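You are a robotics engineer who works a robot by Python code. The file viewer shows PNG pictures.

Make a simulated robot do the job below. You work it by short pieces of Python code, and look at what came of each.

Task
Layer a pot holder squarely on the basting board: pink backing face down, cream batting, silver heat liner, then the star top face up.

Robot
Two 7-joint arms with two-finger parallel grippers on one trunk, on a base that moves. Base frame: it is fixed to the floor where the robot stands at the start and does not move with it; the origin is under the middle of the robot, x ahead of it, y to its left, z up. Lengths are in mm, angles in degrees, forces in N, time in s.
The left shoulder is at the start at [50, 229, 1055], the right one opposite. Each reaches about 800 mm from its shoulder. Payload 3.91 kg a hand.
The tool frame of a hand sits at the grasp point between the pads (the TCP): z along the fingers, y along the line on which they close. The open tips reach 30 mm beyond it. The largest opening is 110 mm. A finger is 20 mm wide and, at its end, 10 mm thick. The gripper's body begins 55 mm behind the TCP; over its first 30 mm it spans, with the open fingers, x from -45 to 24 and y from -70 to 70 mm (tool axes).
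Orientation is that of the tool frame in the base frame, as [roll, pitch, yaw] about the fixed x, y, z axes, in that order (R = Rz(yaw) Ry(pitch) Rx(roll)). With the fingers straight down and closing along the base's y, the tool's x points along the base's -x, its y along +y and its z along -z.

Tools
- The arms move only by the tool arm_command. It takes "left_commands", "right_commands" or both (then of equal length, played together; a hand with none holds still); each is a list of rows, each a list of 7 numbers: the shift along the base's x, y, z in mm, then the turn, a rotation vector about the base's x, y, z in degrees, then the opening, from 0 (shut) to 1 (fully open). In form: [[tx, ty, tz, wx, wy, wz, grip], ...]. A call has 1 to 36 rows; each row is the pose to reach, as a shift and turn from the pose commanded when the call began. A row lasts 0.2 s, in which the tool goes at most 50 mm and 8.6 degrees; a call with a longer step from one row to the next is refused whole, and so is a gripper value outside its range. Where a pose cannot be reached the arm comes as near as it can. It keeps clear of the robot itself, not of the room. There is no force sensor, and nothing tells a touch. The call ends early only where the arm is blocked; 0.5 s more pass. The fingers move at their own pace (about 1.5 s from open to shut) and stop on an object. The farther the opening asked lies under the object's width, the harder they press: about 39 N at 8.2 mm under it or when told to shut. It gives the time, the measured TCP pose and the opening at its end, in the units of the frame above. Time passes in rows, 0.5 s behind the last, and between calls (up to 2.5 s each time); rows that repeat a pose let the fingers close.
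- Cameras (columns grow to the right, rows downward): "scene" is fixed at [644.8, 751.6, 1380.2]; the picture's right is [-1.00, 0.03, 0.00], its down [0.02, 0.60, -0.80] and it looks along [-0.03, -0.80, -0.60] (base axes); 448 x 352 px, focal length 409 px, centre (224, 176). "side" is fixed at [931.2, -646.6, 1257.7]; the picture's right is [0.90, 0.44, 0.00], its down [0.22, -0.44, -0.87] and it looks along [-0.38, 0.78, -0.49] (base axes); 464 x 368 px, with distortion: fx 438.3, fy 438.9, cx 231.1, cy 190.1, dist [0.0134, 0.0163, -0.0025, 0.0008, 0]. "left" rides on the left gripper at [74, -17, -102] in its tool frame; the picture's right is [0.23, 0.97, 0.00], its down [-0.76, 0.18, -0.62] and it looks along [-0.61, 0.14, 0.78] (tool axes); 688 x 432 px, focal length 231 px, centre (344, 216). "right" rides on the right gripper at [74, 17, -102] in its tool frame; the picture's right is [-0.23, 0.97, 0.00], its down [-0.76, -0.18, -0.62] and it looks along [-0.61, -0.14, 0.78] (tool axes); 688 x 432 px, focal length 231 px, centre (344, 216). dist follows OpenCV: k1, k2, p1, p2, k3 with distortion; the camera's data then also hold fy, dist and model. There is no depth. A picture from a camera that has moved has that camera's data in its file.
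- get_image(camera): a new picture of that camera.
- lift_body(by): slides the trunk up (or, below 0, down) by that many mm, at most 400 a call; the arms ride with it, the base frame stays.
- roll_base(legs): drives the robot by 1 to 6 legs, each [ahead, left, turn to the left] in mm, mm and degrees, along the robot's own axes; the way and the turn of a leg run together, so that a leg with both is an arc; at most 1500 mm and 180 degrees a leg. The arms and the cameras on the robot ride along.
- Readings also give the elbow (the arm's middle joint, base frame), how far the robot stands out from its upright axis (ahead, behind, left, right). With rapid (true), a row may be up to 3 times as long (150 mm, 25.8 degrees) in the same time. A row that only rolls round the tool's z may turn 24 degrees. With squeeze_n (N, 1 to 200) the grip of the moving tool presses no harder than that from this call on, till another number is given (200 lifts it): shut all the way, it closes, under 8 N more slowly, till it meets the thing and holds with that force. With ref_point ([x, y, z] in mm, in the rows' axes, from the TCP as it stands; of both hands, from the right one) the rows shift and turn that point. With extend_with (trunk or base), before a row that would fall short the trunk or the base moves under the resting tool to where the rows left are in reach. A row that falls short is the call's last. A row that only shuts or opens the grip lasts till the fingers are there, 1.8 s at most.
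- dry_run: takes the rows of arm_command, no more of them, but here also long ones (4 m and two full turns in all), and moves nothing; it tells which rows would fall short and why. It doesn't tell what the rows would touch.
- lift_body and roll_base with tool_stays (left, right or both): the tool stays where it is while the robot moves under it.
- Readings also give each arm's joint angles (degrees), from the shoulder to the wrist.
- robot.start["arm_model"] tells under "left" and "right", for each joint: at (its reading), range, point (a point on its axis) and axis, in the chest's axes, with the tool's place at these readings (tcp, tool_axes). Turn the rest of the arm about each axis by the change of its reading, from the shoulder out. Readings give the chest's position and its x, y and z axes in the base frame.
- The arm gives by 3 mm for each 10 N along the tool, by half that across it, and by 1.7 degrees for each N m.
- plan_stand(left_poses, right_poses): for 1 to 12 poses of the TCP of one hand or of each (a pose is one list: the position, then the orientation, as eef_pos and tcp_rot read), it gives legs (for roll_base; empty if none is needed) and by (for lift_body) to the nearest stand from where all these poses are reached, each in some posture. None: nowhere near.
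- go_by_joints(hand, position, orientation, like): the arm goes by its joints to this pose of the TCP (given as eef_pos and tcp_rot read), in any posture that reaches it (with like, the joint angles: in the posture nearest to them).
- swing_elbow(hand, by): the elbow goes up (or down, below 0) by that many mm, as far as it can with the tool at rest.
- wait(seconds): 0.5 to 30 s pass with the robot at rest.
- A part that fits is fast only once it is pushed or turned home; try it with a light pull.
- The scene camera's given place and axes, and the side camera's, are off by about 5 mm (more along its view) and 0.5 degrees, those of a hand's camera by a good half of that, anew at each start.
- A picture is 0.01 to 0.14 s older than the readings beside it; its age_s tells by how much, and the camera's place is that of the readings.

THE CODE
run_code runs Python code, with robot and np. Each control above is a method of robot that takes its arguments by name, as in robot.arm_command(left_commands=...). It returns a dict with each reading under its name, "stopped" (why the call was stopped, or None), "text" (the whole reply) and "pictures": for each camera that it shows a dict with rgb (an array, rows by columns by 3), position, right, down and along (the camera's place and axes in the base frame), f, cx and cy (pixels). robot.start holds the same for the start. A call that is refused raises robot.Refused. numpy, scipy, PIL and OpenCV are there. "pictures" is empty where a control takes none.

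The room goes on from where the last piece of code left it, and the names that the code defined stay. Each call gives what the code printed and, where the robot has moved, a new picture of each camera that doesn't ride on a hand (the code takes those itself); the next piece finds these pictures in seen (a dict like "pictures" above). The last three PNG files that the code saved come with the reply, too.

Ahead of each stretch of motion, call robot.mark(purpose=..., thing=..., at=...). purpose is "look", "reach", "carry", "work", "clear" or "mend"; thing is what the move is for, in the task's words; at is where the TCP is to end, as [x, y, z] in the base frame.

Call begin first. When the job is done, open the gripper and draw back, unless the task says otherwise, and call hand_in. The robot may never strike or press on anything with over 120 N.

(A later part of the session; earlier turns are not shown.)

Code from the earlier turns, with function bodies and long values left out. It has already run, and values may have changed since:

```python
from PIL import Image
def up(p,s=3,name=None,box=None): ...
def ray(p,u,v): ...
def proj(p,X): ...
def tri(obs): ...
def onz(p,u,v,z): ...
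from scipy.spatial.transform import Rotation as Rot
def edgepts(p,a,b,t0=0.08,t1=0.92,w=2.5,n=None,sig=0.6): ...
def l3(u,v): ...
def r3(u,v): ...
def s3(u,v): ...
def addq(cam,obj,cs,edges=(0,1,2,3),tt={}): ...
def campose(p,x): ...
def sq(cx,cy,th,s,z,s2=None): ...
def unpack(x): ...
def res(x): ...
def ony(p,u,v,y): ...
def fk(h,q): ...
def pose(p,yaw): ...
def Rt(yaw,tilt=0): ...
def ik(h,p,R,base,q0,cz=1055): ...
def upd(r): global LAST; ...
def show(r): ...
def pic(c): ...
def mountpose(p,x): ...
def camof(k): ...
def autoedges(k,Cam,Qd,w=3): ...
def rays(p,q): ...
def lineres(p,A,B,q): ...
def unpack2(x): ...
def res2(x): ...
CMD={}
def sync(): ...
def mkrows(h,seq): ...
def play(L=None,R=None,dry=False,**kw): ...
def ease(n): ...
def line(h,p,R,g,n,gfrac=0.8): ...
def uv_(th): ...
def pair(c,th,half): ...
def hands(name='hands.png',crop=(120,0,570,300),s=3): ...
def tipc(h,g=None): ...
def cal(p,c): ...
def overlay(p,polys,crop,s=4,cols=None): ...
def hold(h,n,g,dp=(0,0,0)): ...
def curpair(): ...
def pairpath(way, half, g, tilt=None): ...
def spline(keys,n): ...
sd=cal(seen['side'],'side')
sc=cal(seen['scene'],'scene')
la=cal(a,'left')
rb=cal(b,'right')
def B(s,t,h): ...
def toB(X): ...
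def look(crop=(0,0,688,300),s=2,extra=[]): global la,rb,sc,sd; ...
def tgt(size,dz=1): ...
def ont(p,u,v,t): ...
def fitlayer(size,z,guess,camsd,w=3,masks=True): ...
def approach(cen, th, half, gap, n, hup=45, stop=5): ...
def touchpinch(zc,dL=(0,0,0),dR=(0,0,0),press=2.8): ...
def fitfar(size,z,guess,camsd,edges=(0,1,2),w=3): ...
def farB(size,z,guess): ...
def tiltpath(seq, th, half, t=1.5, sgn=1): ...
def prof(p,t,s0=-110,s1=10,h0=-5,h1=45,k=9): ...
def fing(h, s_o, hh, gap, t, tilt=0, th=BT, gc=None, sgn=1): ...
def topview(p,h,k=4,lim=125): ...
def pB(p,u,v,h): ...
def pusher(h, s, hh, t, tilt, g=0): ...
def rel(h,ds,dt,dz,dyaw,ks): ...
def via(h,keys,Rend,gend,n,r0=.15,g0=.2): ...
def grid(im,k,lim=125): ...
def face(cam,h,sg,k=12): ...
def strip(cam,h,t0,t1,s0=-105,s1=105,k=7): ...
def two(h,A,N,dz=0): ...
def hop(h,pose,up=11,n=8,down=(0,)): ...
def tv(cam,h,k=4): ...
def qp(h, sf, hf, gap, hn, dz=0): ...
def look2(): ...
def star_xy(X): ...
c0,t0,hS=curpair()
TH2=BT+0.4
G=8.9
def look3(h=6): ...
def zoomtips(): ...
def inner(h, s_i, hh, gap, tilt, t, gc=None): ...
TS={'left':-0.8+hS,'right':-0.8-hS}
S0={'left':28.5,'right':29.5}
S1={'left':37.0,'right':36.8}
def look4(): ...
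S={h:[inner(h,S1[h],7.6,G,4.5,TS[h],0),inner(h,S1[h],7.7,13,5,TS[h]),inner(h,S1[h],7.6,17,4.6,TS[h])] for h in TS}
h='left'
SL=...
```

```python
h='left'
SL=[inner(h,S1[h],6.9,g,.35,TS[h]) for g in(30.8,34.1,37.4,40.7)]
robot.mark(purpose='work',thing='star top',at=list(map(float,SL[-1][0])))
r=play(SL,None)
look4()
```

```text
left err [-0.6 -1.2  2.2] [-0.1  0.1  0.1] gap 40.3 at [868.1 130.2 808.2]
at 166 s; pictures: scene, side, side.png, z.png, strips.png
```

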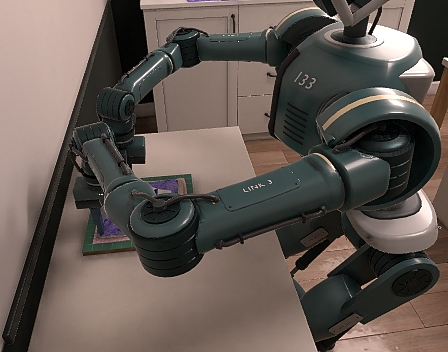

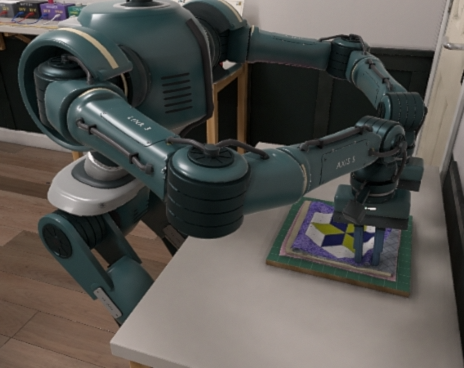

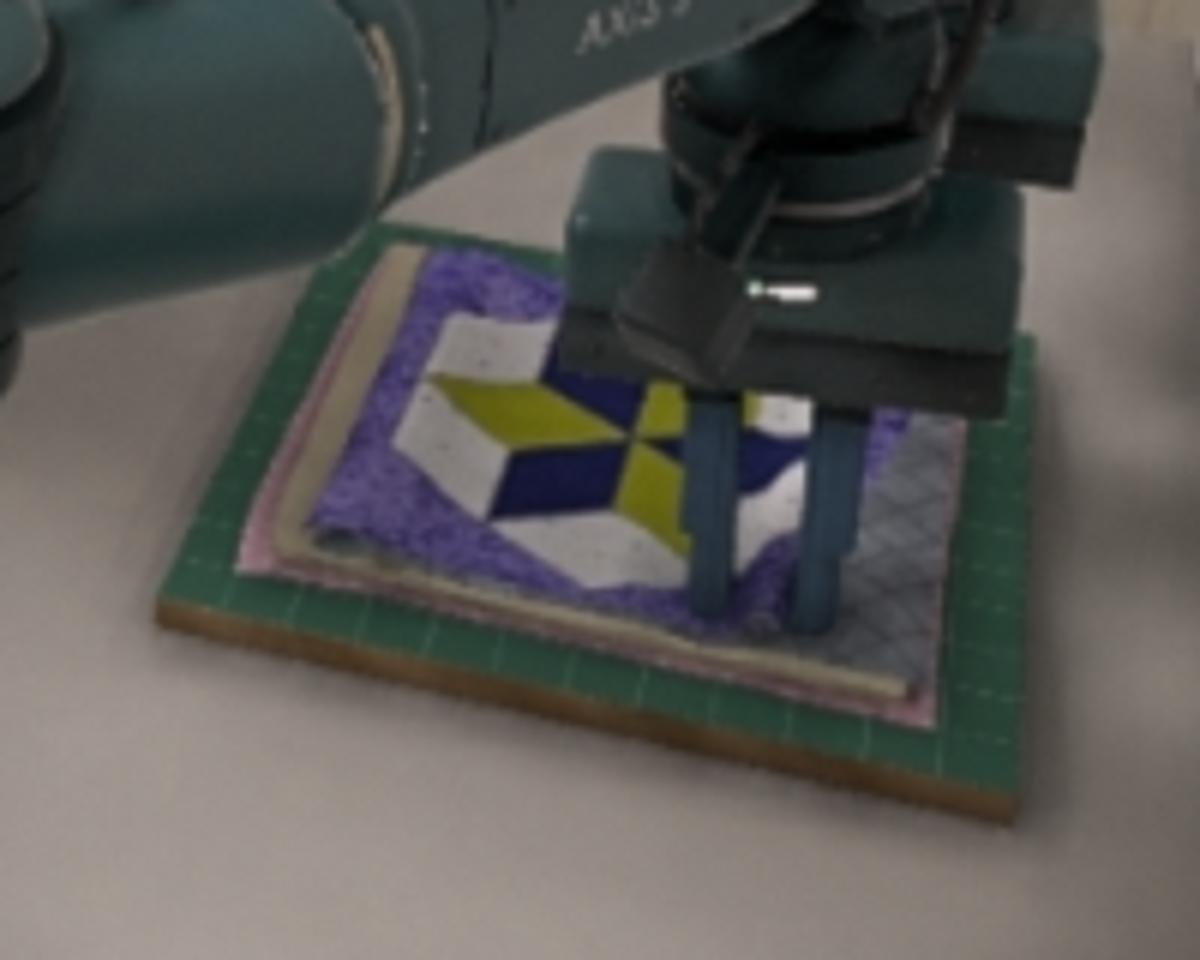

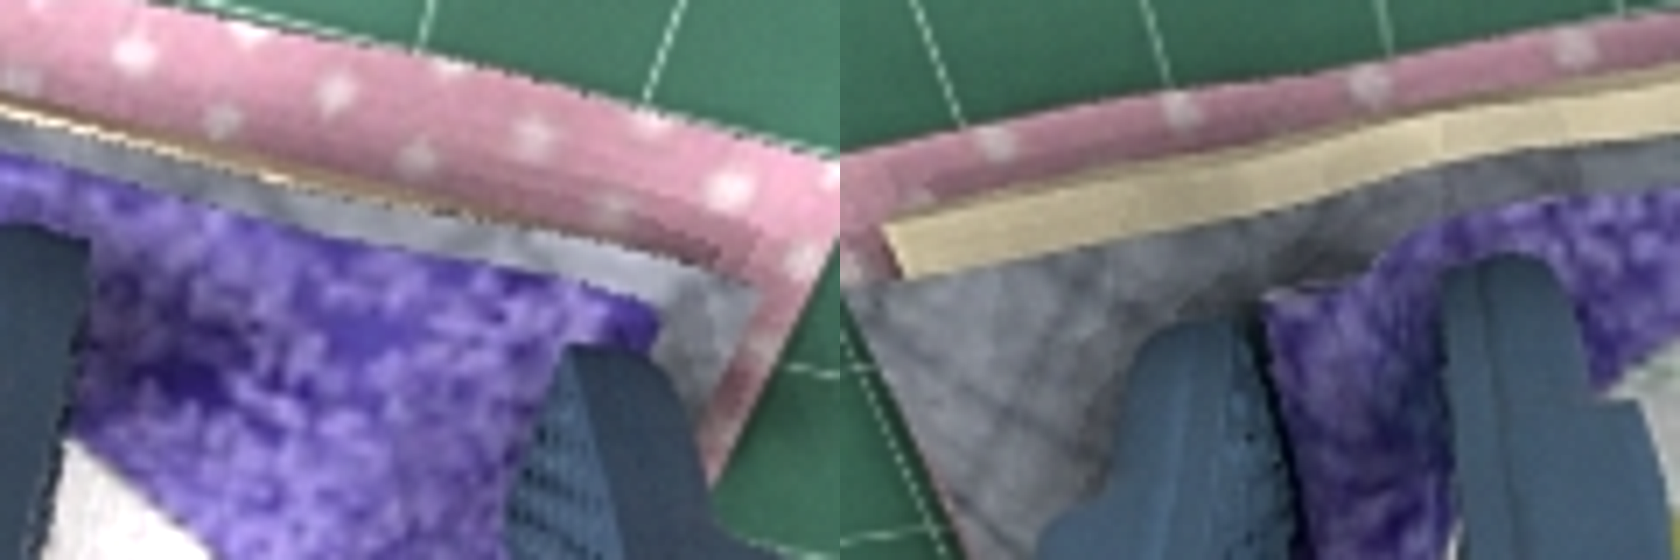

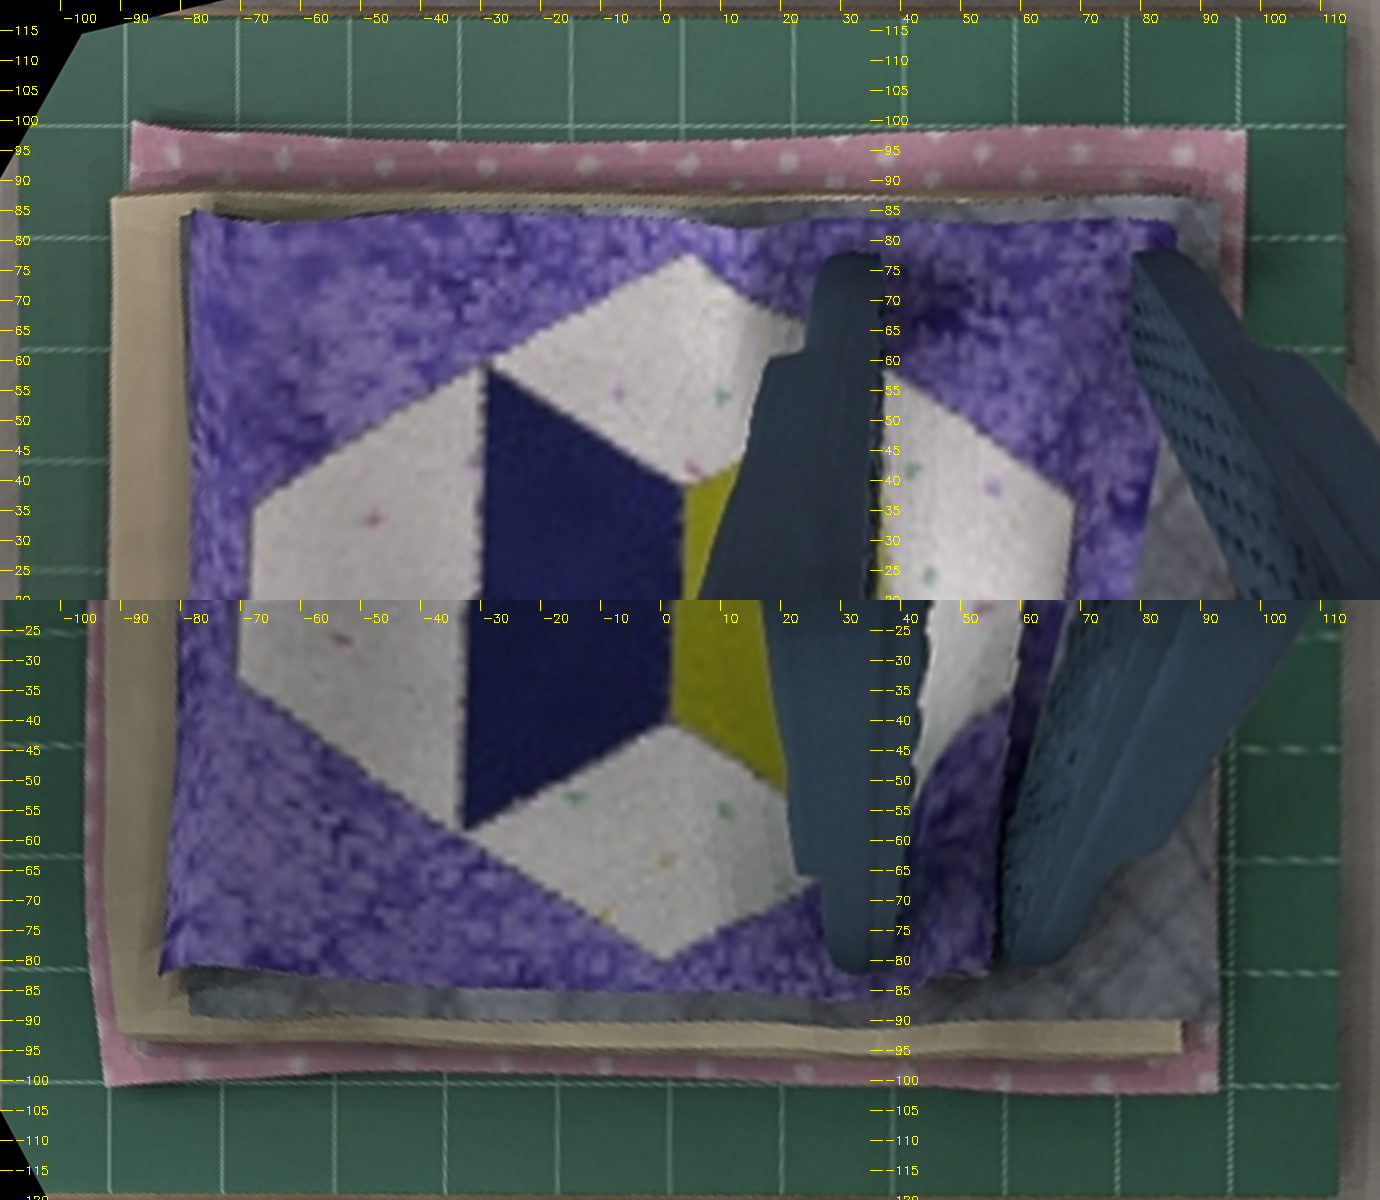

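```python
h='right'
SR=[inner(h,S1[h],12,17,3.5,TS[h]),inner(h,S1[h]-2,16,22,2,TS[h]+3),inner(h,S1[h]-3,17,22,1,TS[h]+13),inner(h,S1[h]-3,17,22,.5,TS[h]+22),inner(h,S1[h]-3,15,22,.5,TS[h]+25.5)]
print(play(None,SR,dry=True)[:200])
robot.mark(purpose='mend',thing='star top',at=list(map(float,SR[-1][0])))
r=play(None,SR)
look4()
a=overlay(rb,[],(270,120,410,260),8)
Image.fromarray(np.clip(a.astype(float)*1.7,0,255).astype(np.uint8)).save('z.png')
Image.fromarray(np.clip(strip(rb,7,-110,10,s0=0,s1=110,k=10).astype(float)*1.6,0,255).astype(np.uint8)).save('strips.png')
```

```text
every row is in reach
right err [1.3 0.3 0. ] [-0.   0.2  0.1] gap 21.9 at [869.   14.4 814.1]
at 167 s; pictures: scene, side, side.png, z.png, strips.png
```

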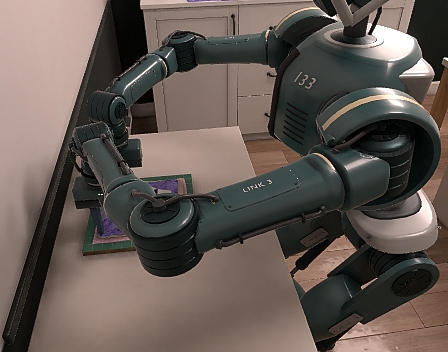

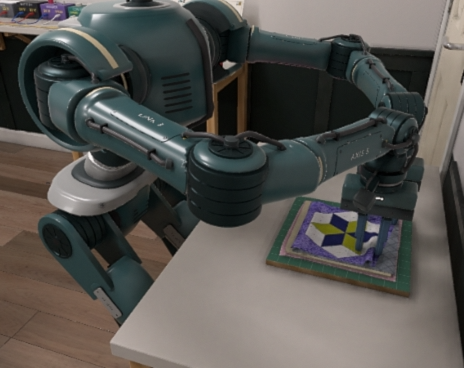

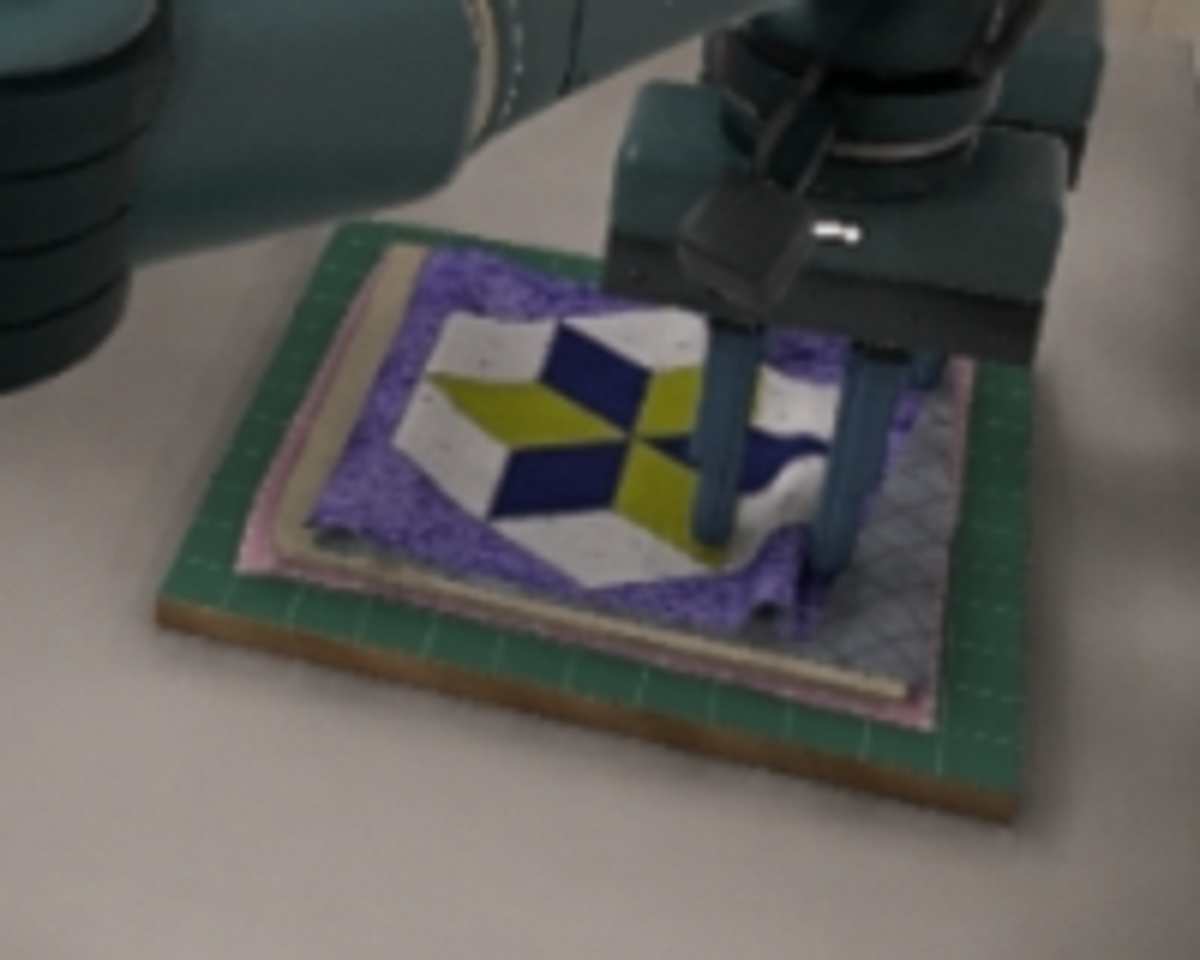

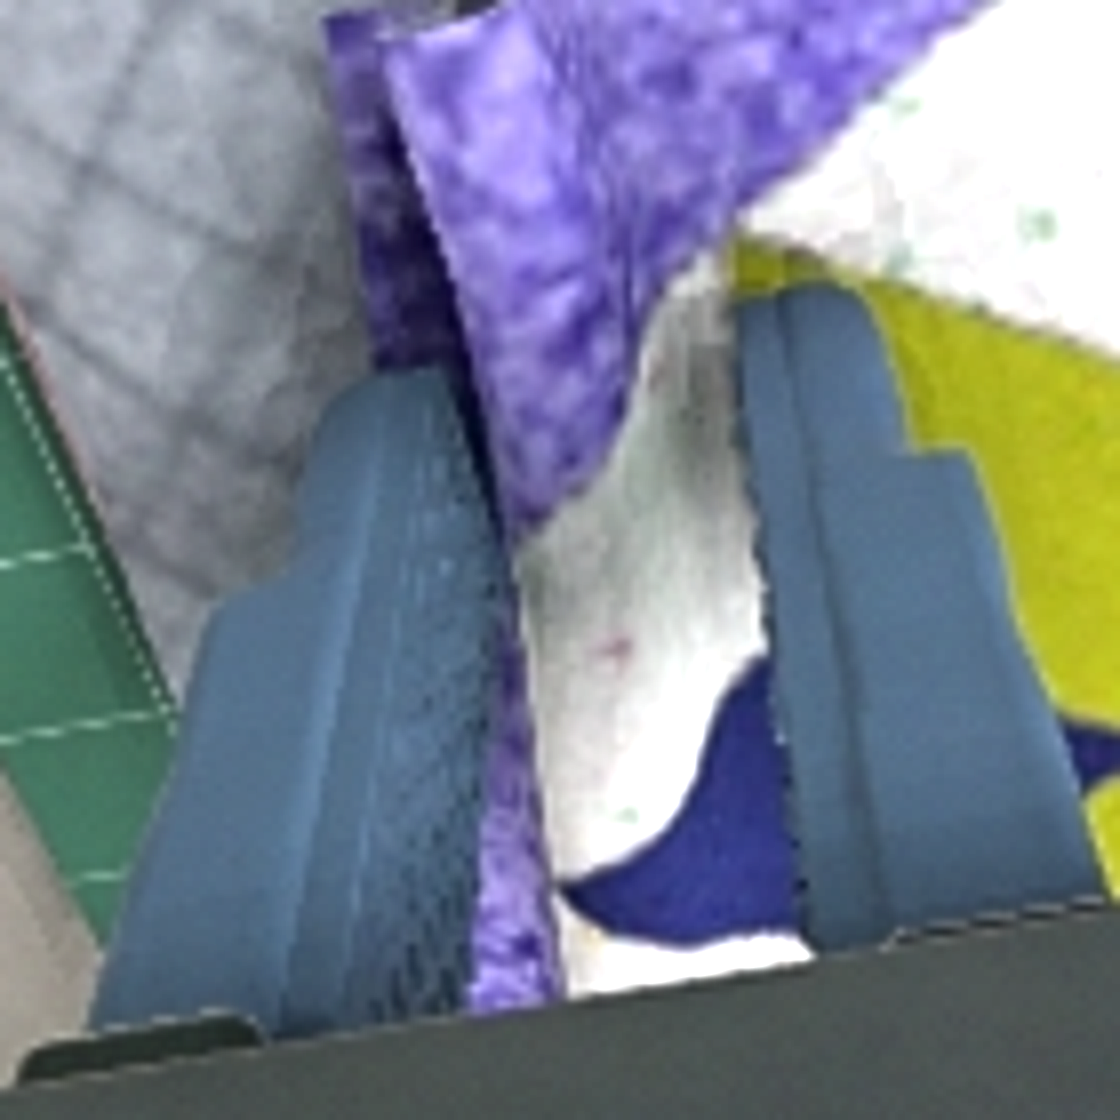

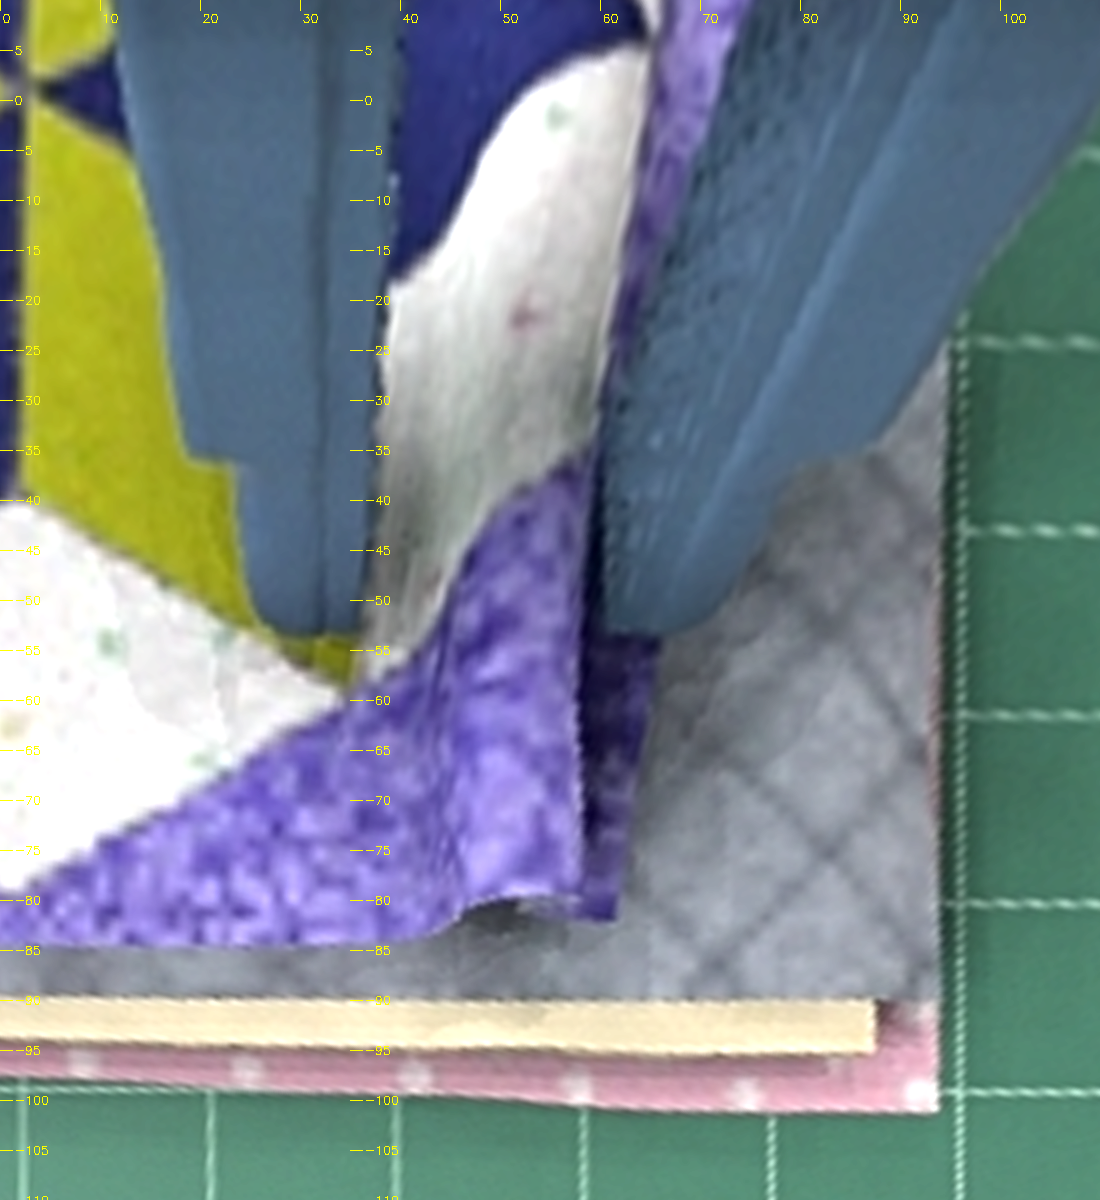

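```python
h='right';tR=TS[h]+25.5;sR=S1[h]-4.5
SR=[inner(h,sR,11,22,.5,tR),inner(h,sR,8.2,22,.5,tR),inner(h,sR,6.9,22,.5,tR)]+[inner(h,sR,6.9,22+3.5*k,.45,tR) for k in range(1,7)]
robot.mark(purpose='work',thing='star top',at=list(map(float,SR[-1][0])))
r=play(None,SR)
look4()
Image.fromarray(np.vstack([overlay(p,[],(0,0,688,300),2) for p in(la,rb)])).save('z.png')
Image.fromarray(np.vstack([strip(la,7,0,120,s0=-110,s1=120,k=6),strip(rb,7,-120,0,s0=-110,s1=120,k=6)])).save('strips.png')
```

```text
right err [-0.   1.5  1.3] [0.1 0.2 0.1] gap 42.5 at [876.7  16.6 807.4]
at 169 s; pictures: scene, side, side.png, z.png, strips.png
```

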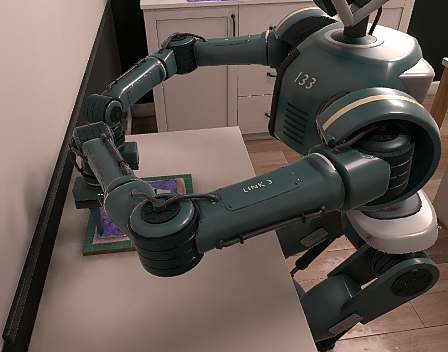

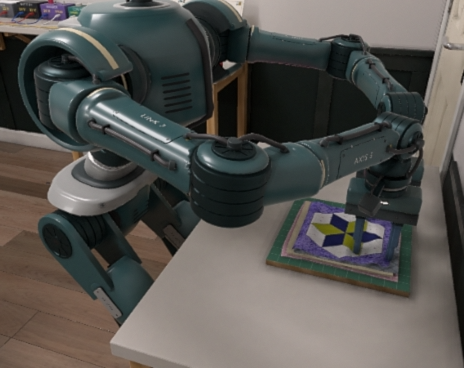

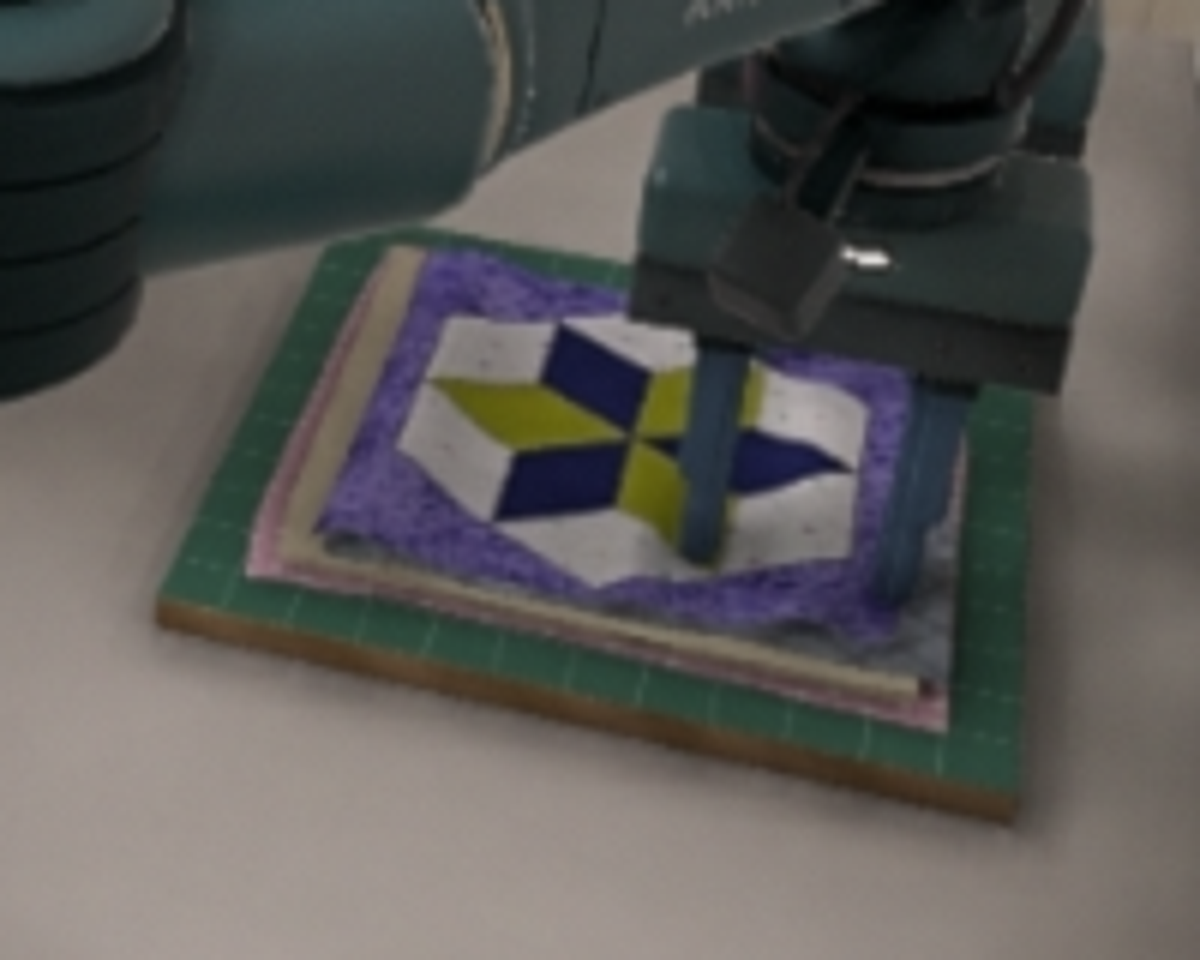

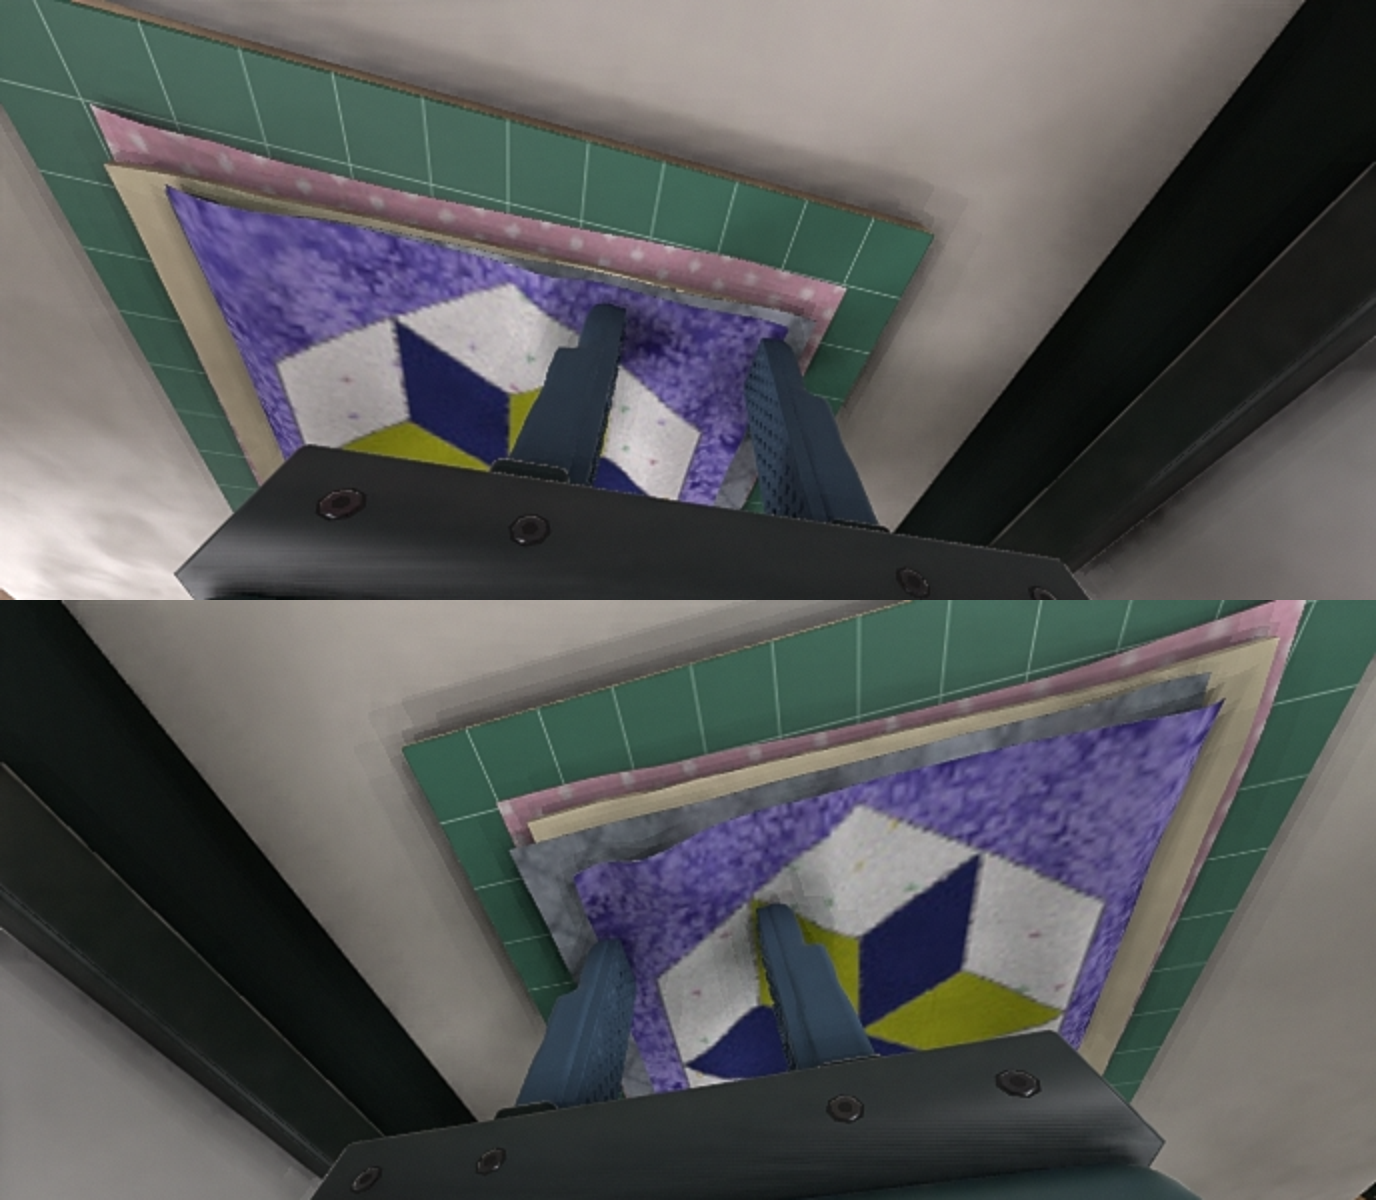

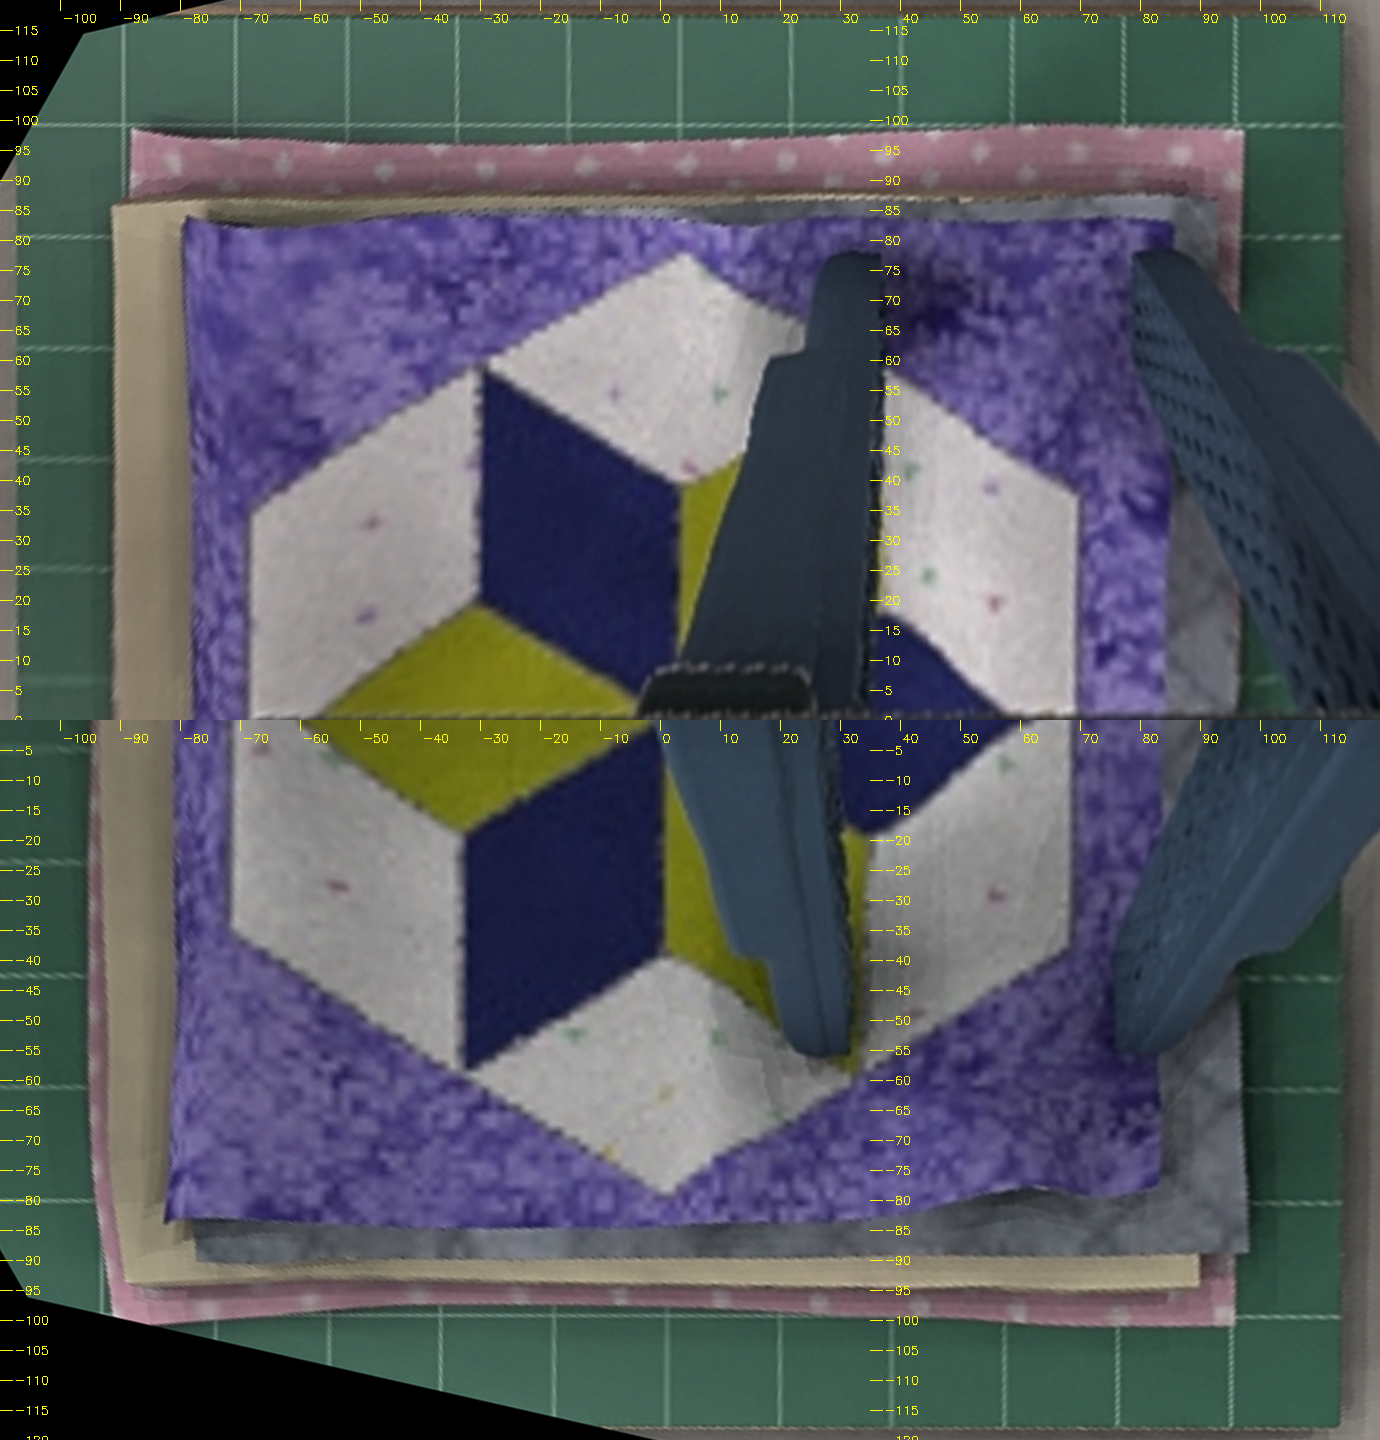

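```python
SL=[inner('left',S1['left'],hh,40.7,.3,TS['left']+dt) for hh,dt in[(11,0),(18,0),(25,1),(30,3)]]
SR=[inner('right',sR,hh,43,.3,tR+dt) for hh,dt in[(11,0),(19,-2),(26,-12),(30,-22)]]
robot.mark(purpose='clear',thing='star top',at=list(map(float,SR[-1][0])))
r=play(SL,SR)
look4()
Image.fromarray(np.vstack([overlay(p,[],(0,0,688,300),2) for p in(la,rb)])).save('z.png')
Image.fromarray(np.vstack([strip(la,7,0,120,s0=-110,s1=120,k=6),strip(rb,7,-120,0,s0=-110,s1=120,k=6)])).save('strips.png')
```

```text
left err [-0.6 -0.8  0.6] [ 0. -0. -0.] gap 40.4 at [867.9 133.6 829.7]
right err [1.6 1.2 1.3] [ 0.2 -0.1  0.1] gap 42.4 at [880.6  -5.6 830.4]
at 171 s; pictures: scene, side, side.png, z.png, strips.png
```

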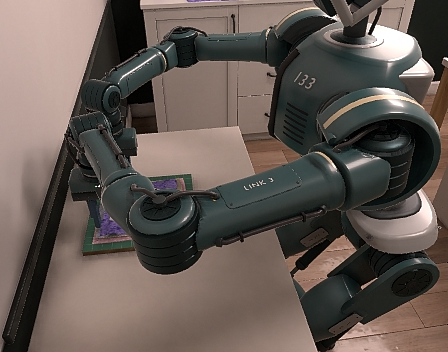

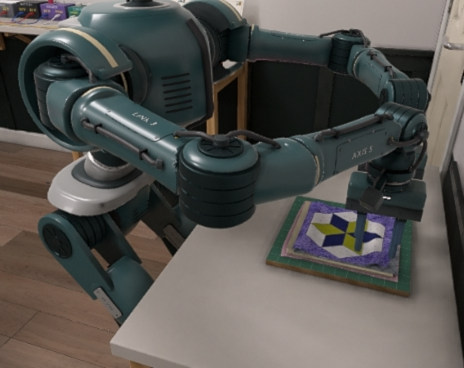

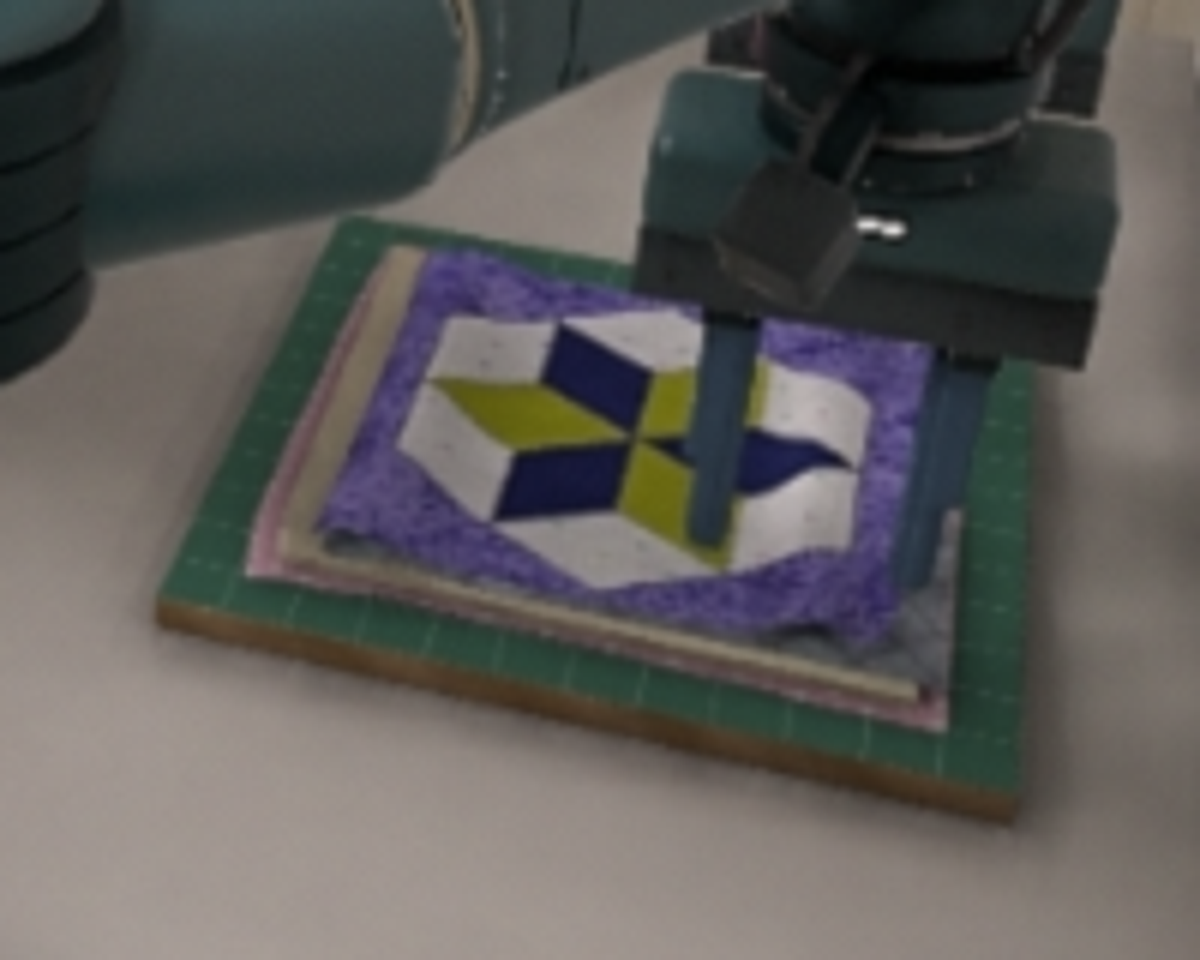

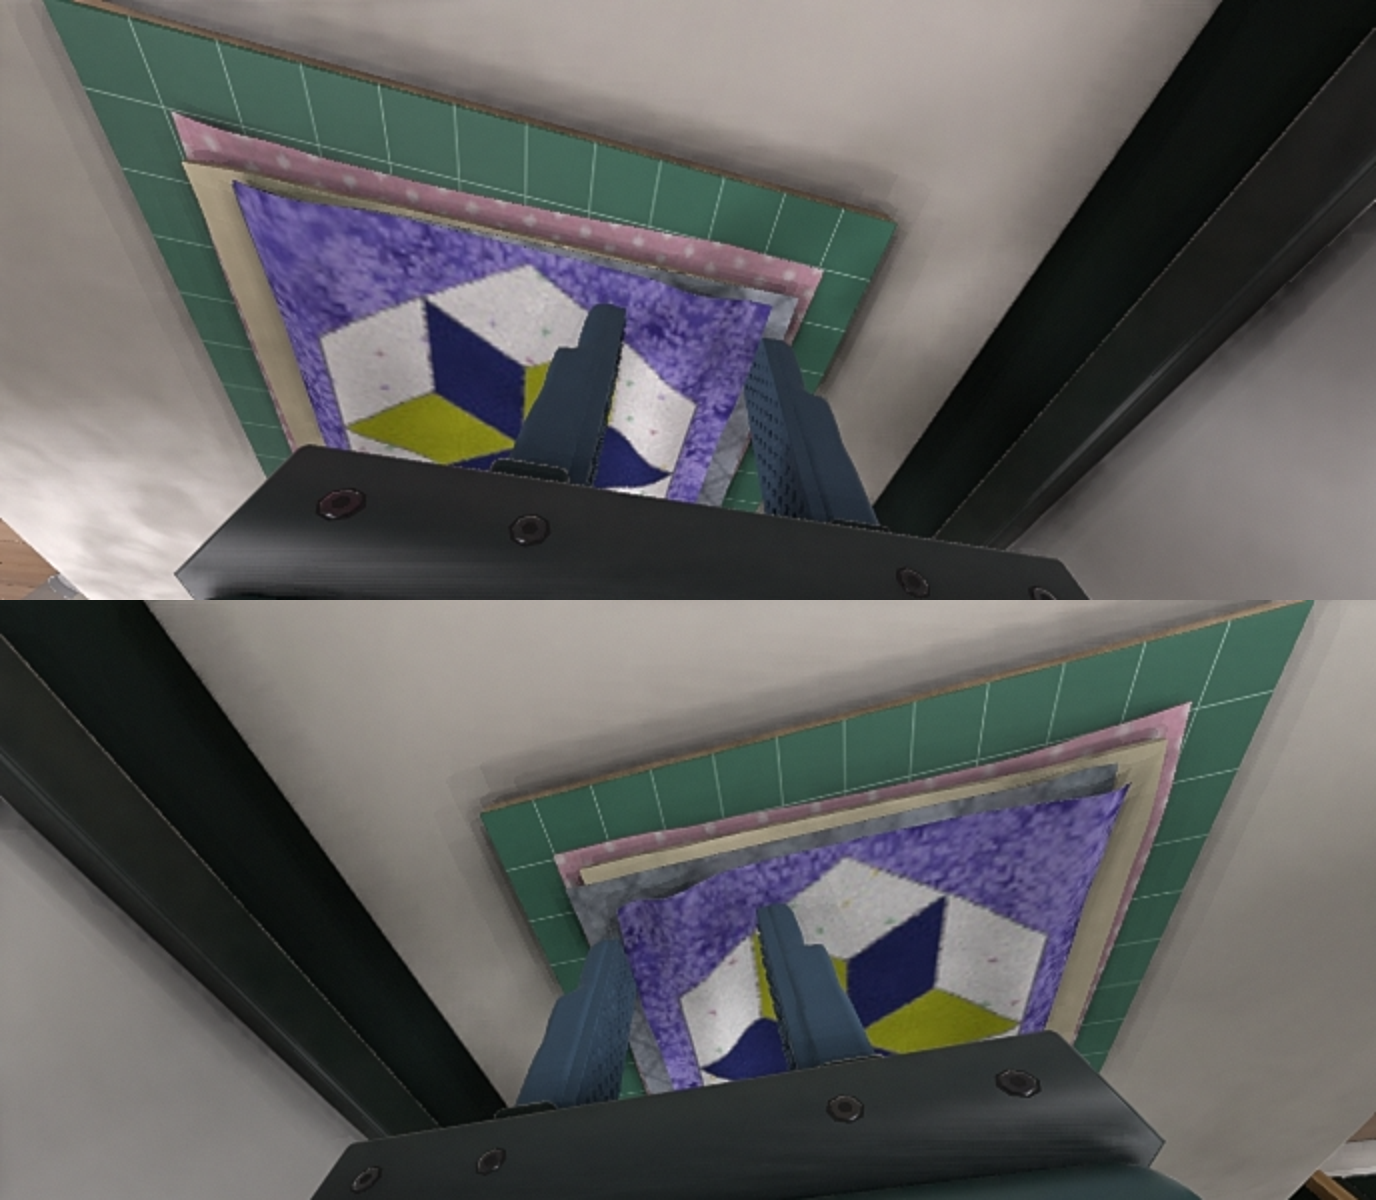

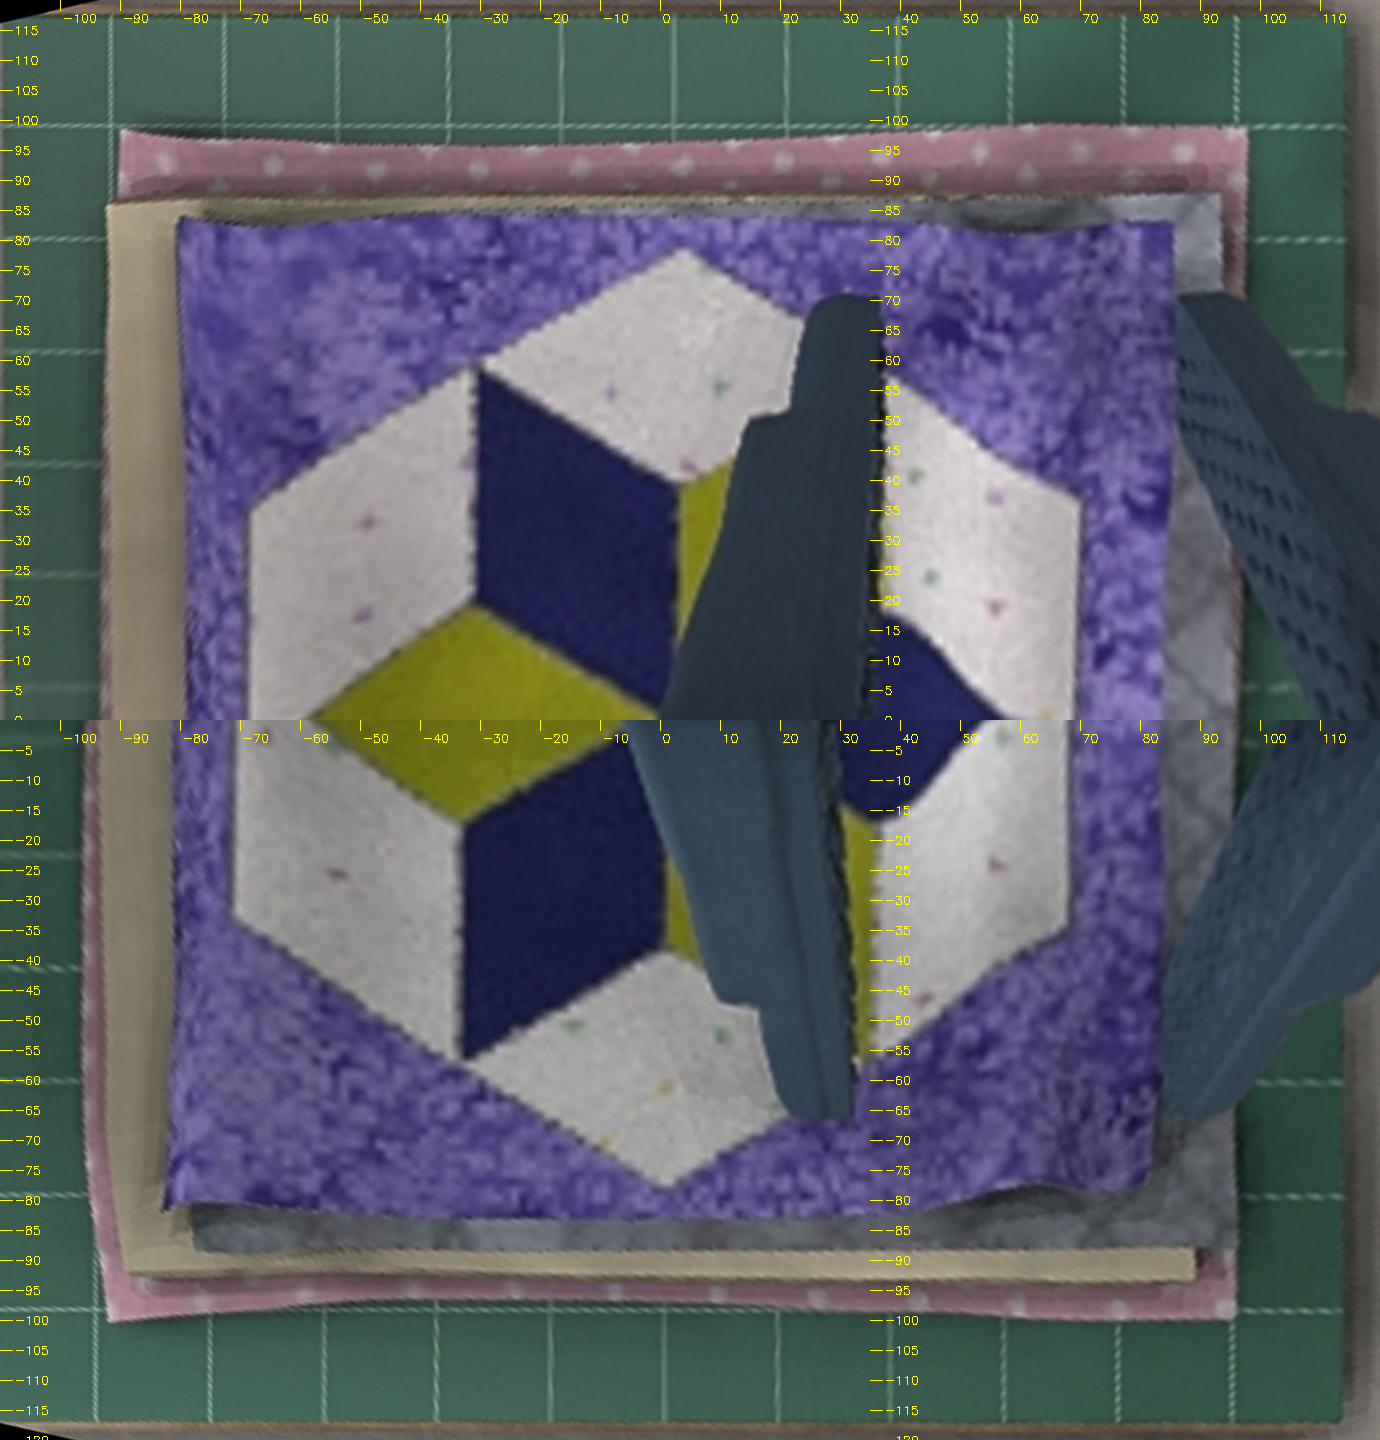

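```python
Image.fromarray(np.clip(np.vstack([strip(rb,7,-110,-60,-110,110,7),strip(sd,7,-110,-60,-110,110,7),strip(la,7,60,110,-110,110,7),strip(sd,7,60,110,-110,110,7),strip(sc,7,60,110,-110,110,7)]).astype(float)*1.4,0,255).astype(np.uint8)).save('strips.png')
for c in(la,rb,sd,sc):print(toB(c['position']).round(0))
```

```text
[ 40. 141. 158.]
[  39. -139.  164.]
[  39. -702.  482.]
[-98. 715. 615.]
at 171 s; pictures: strips.png
```

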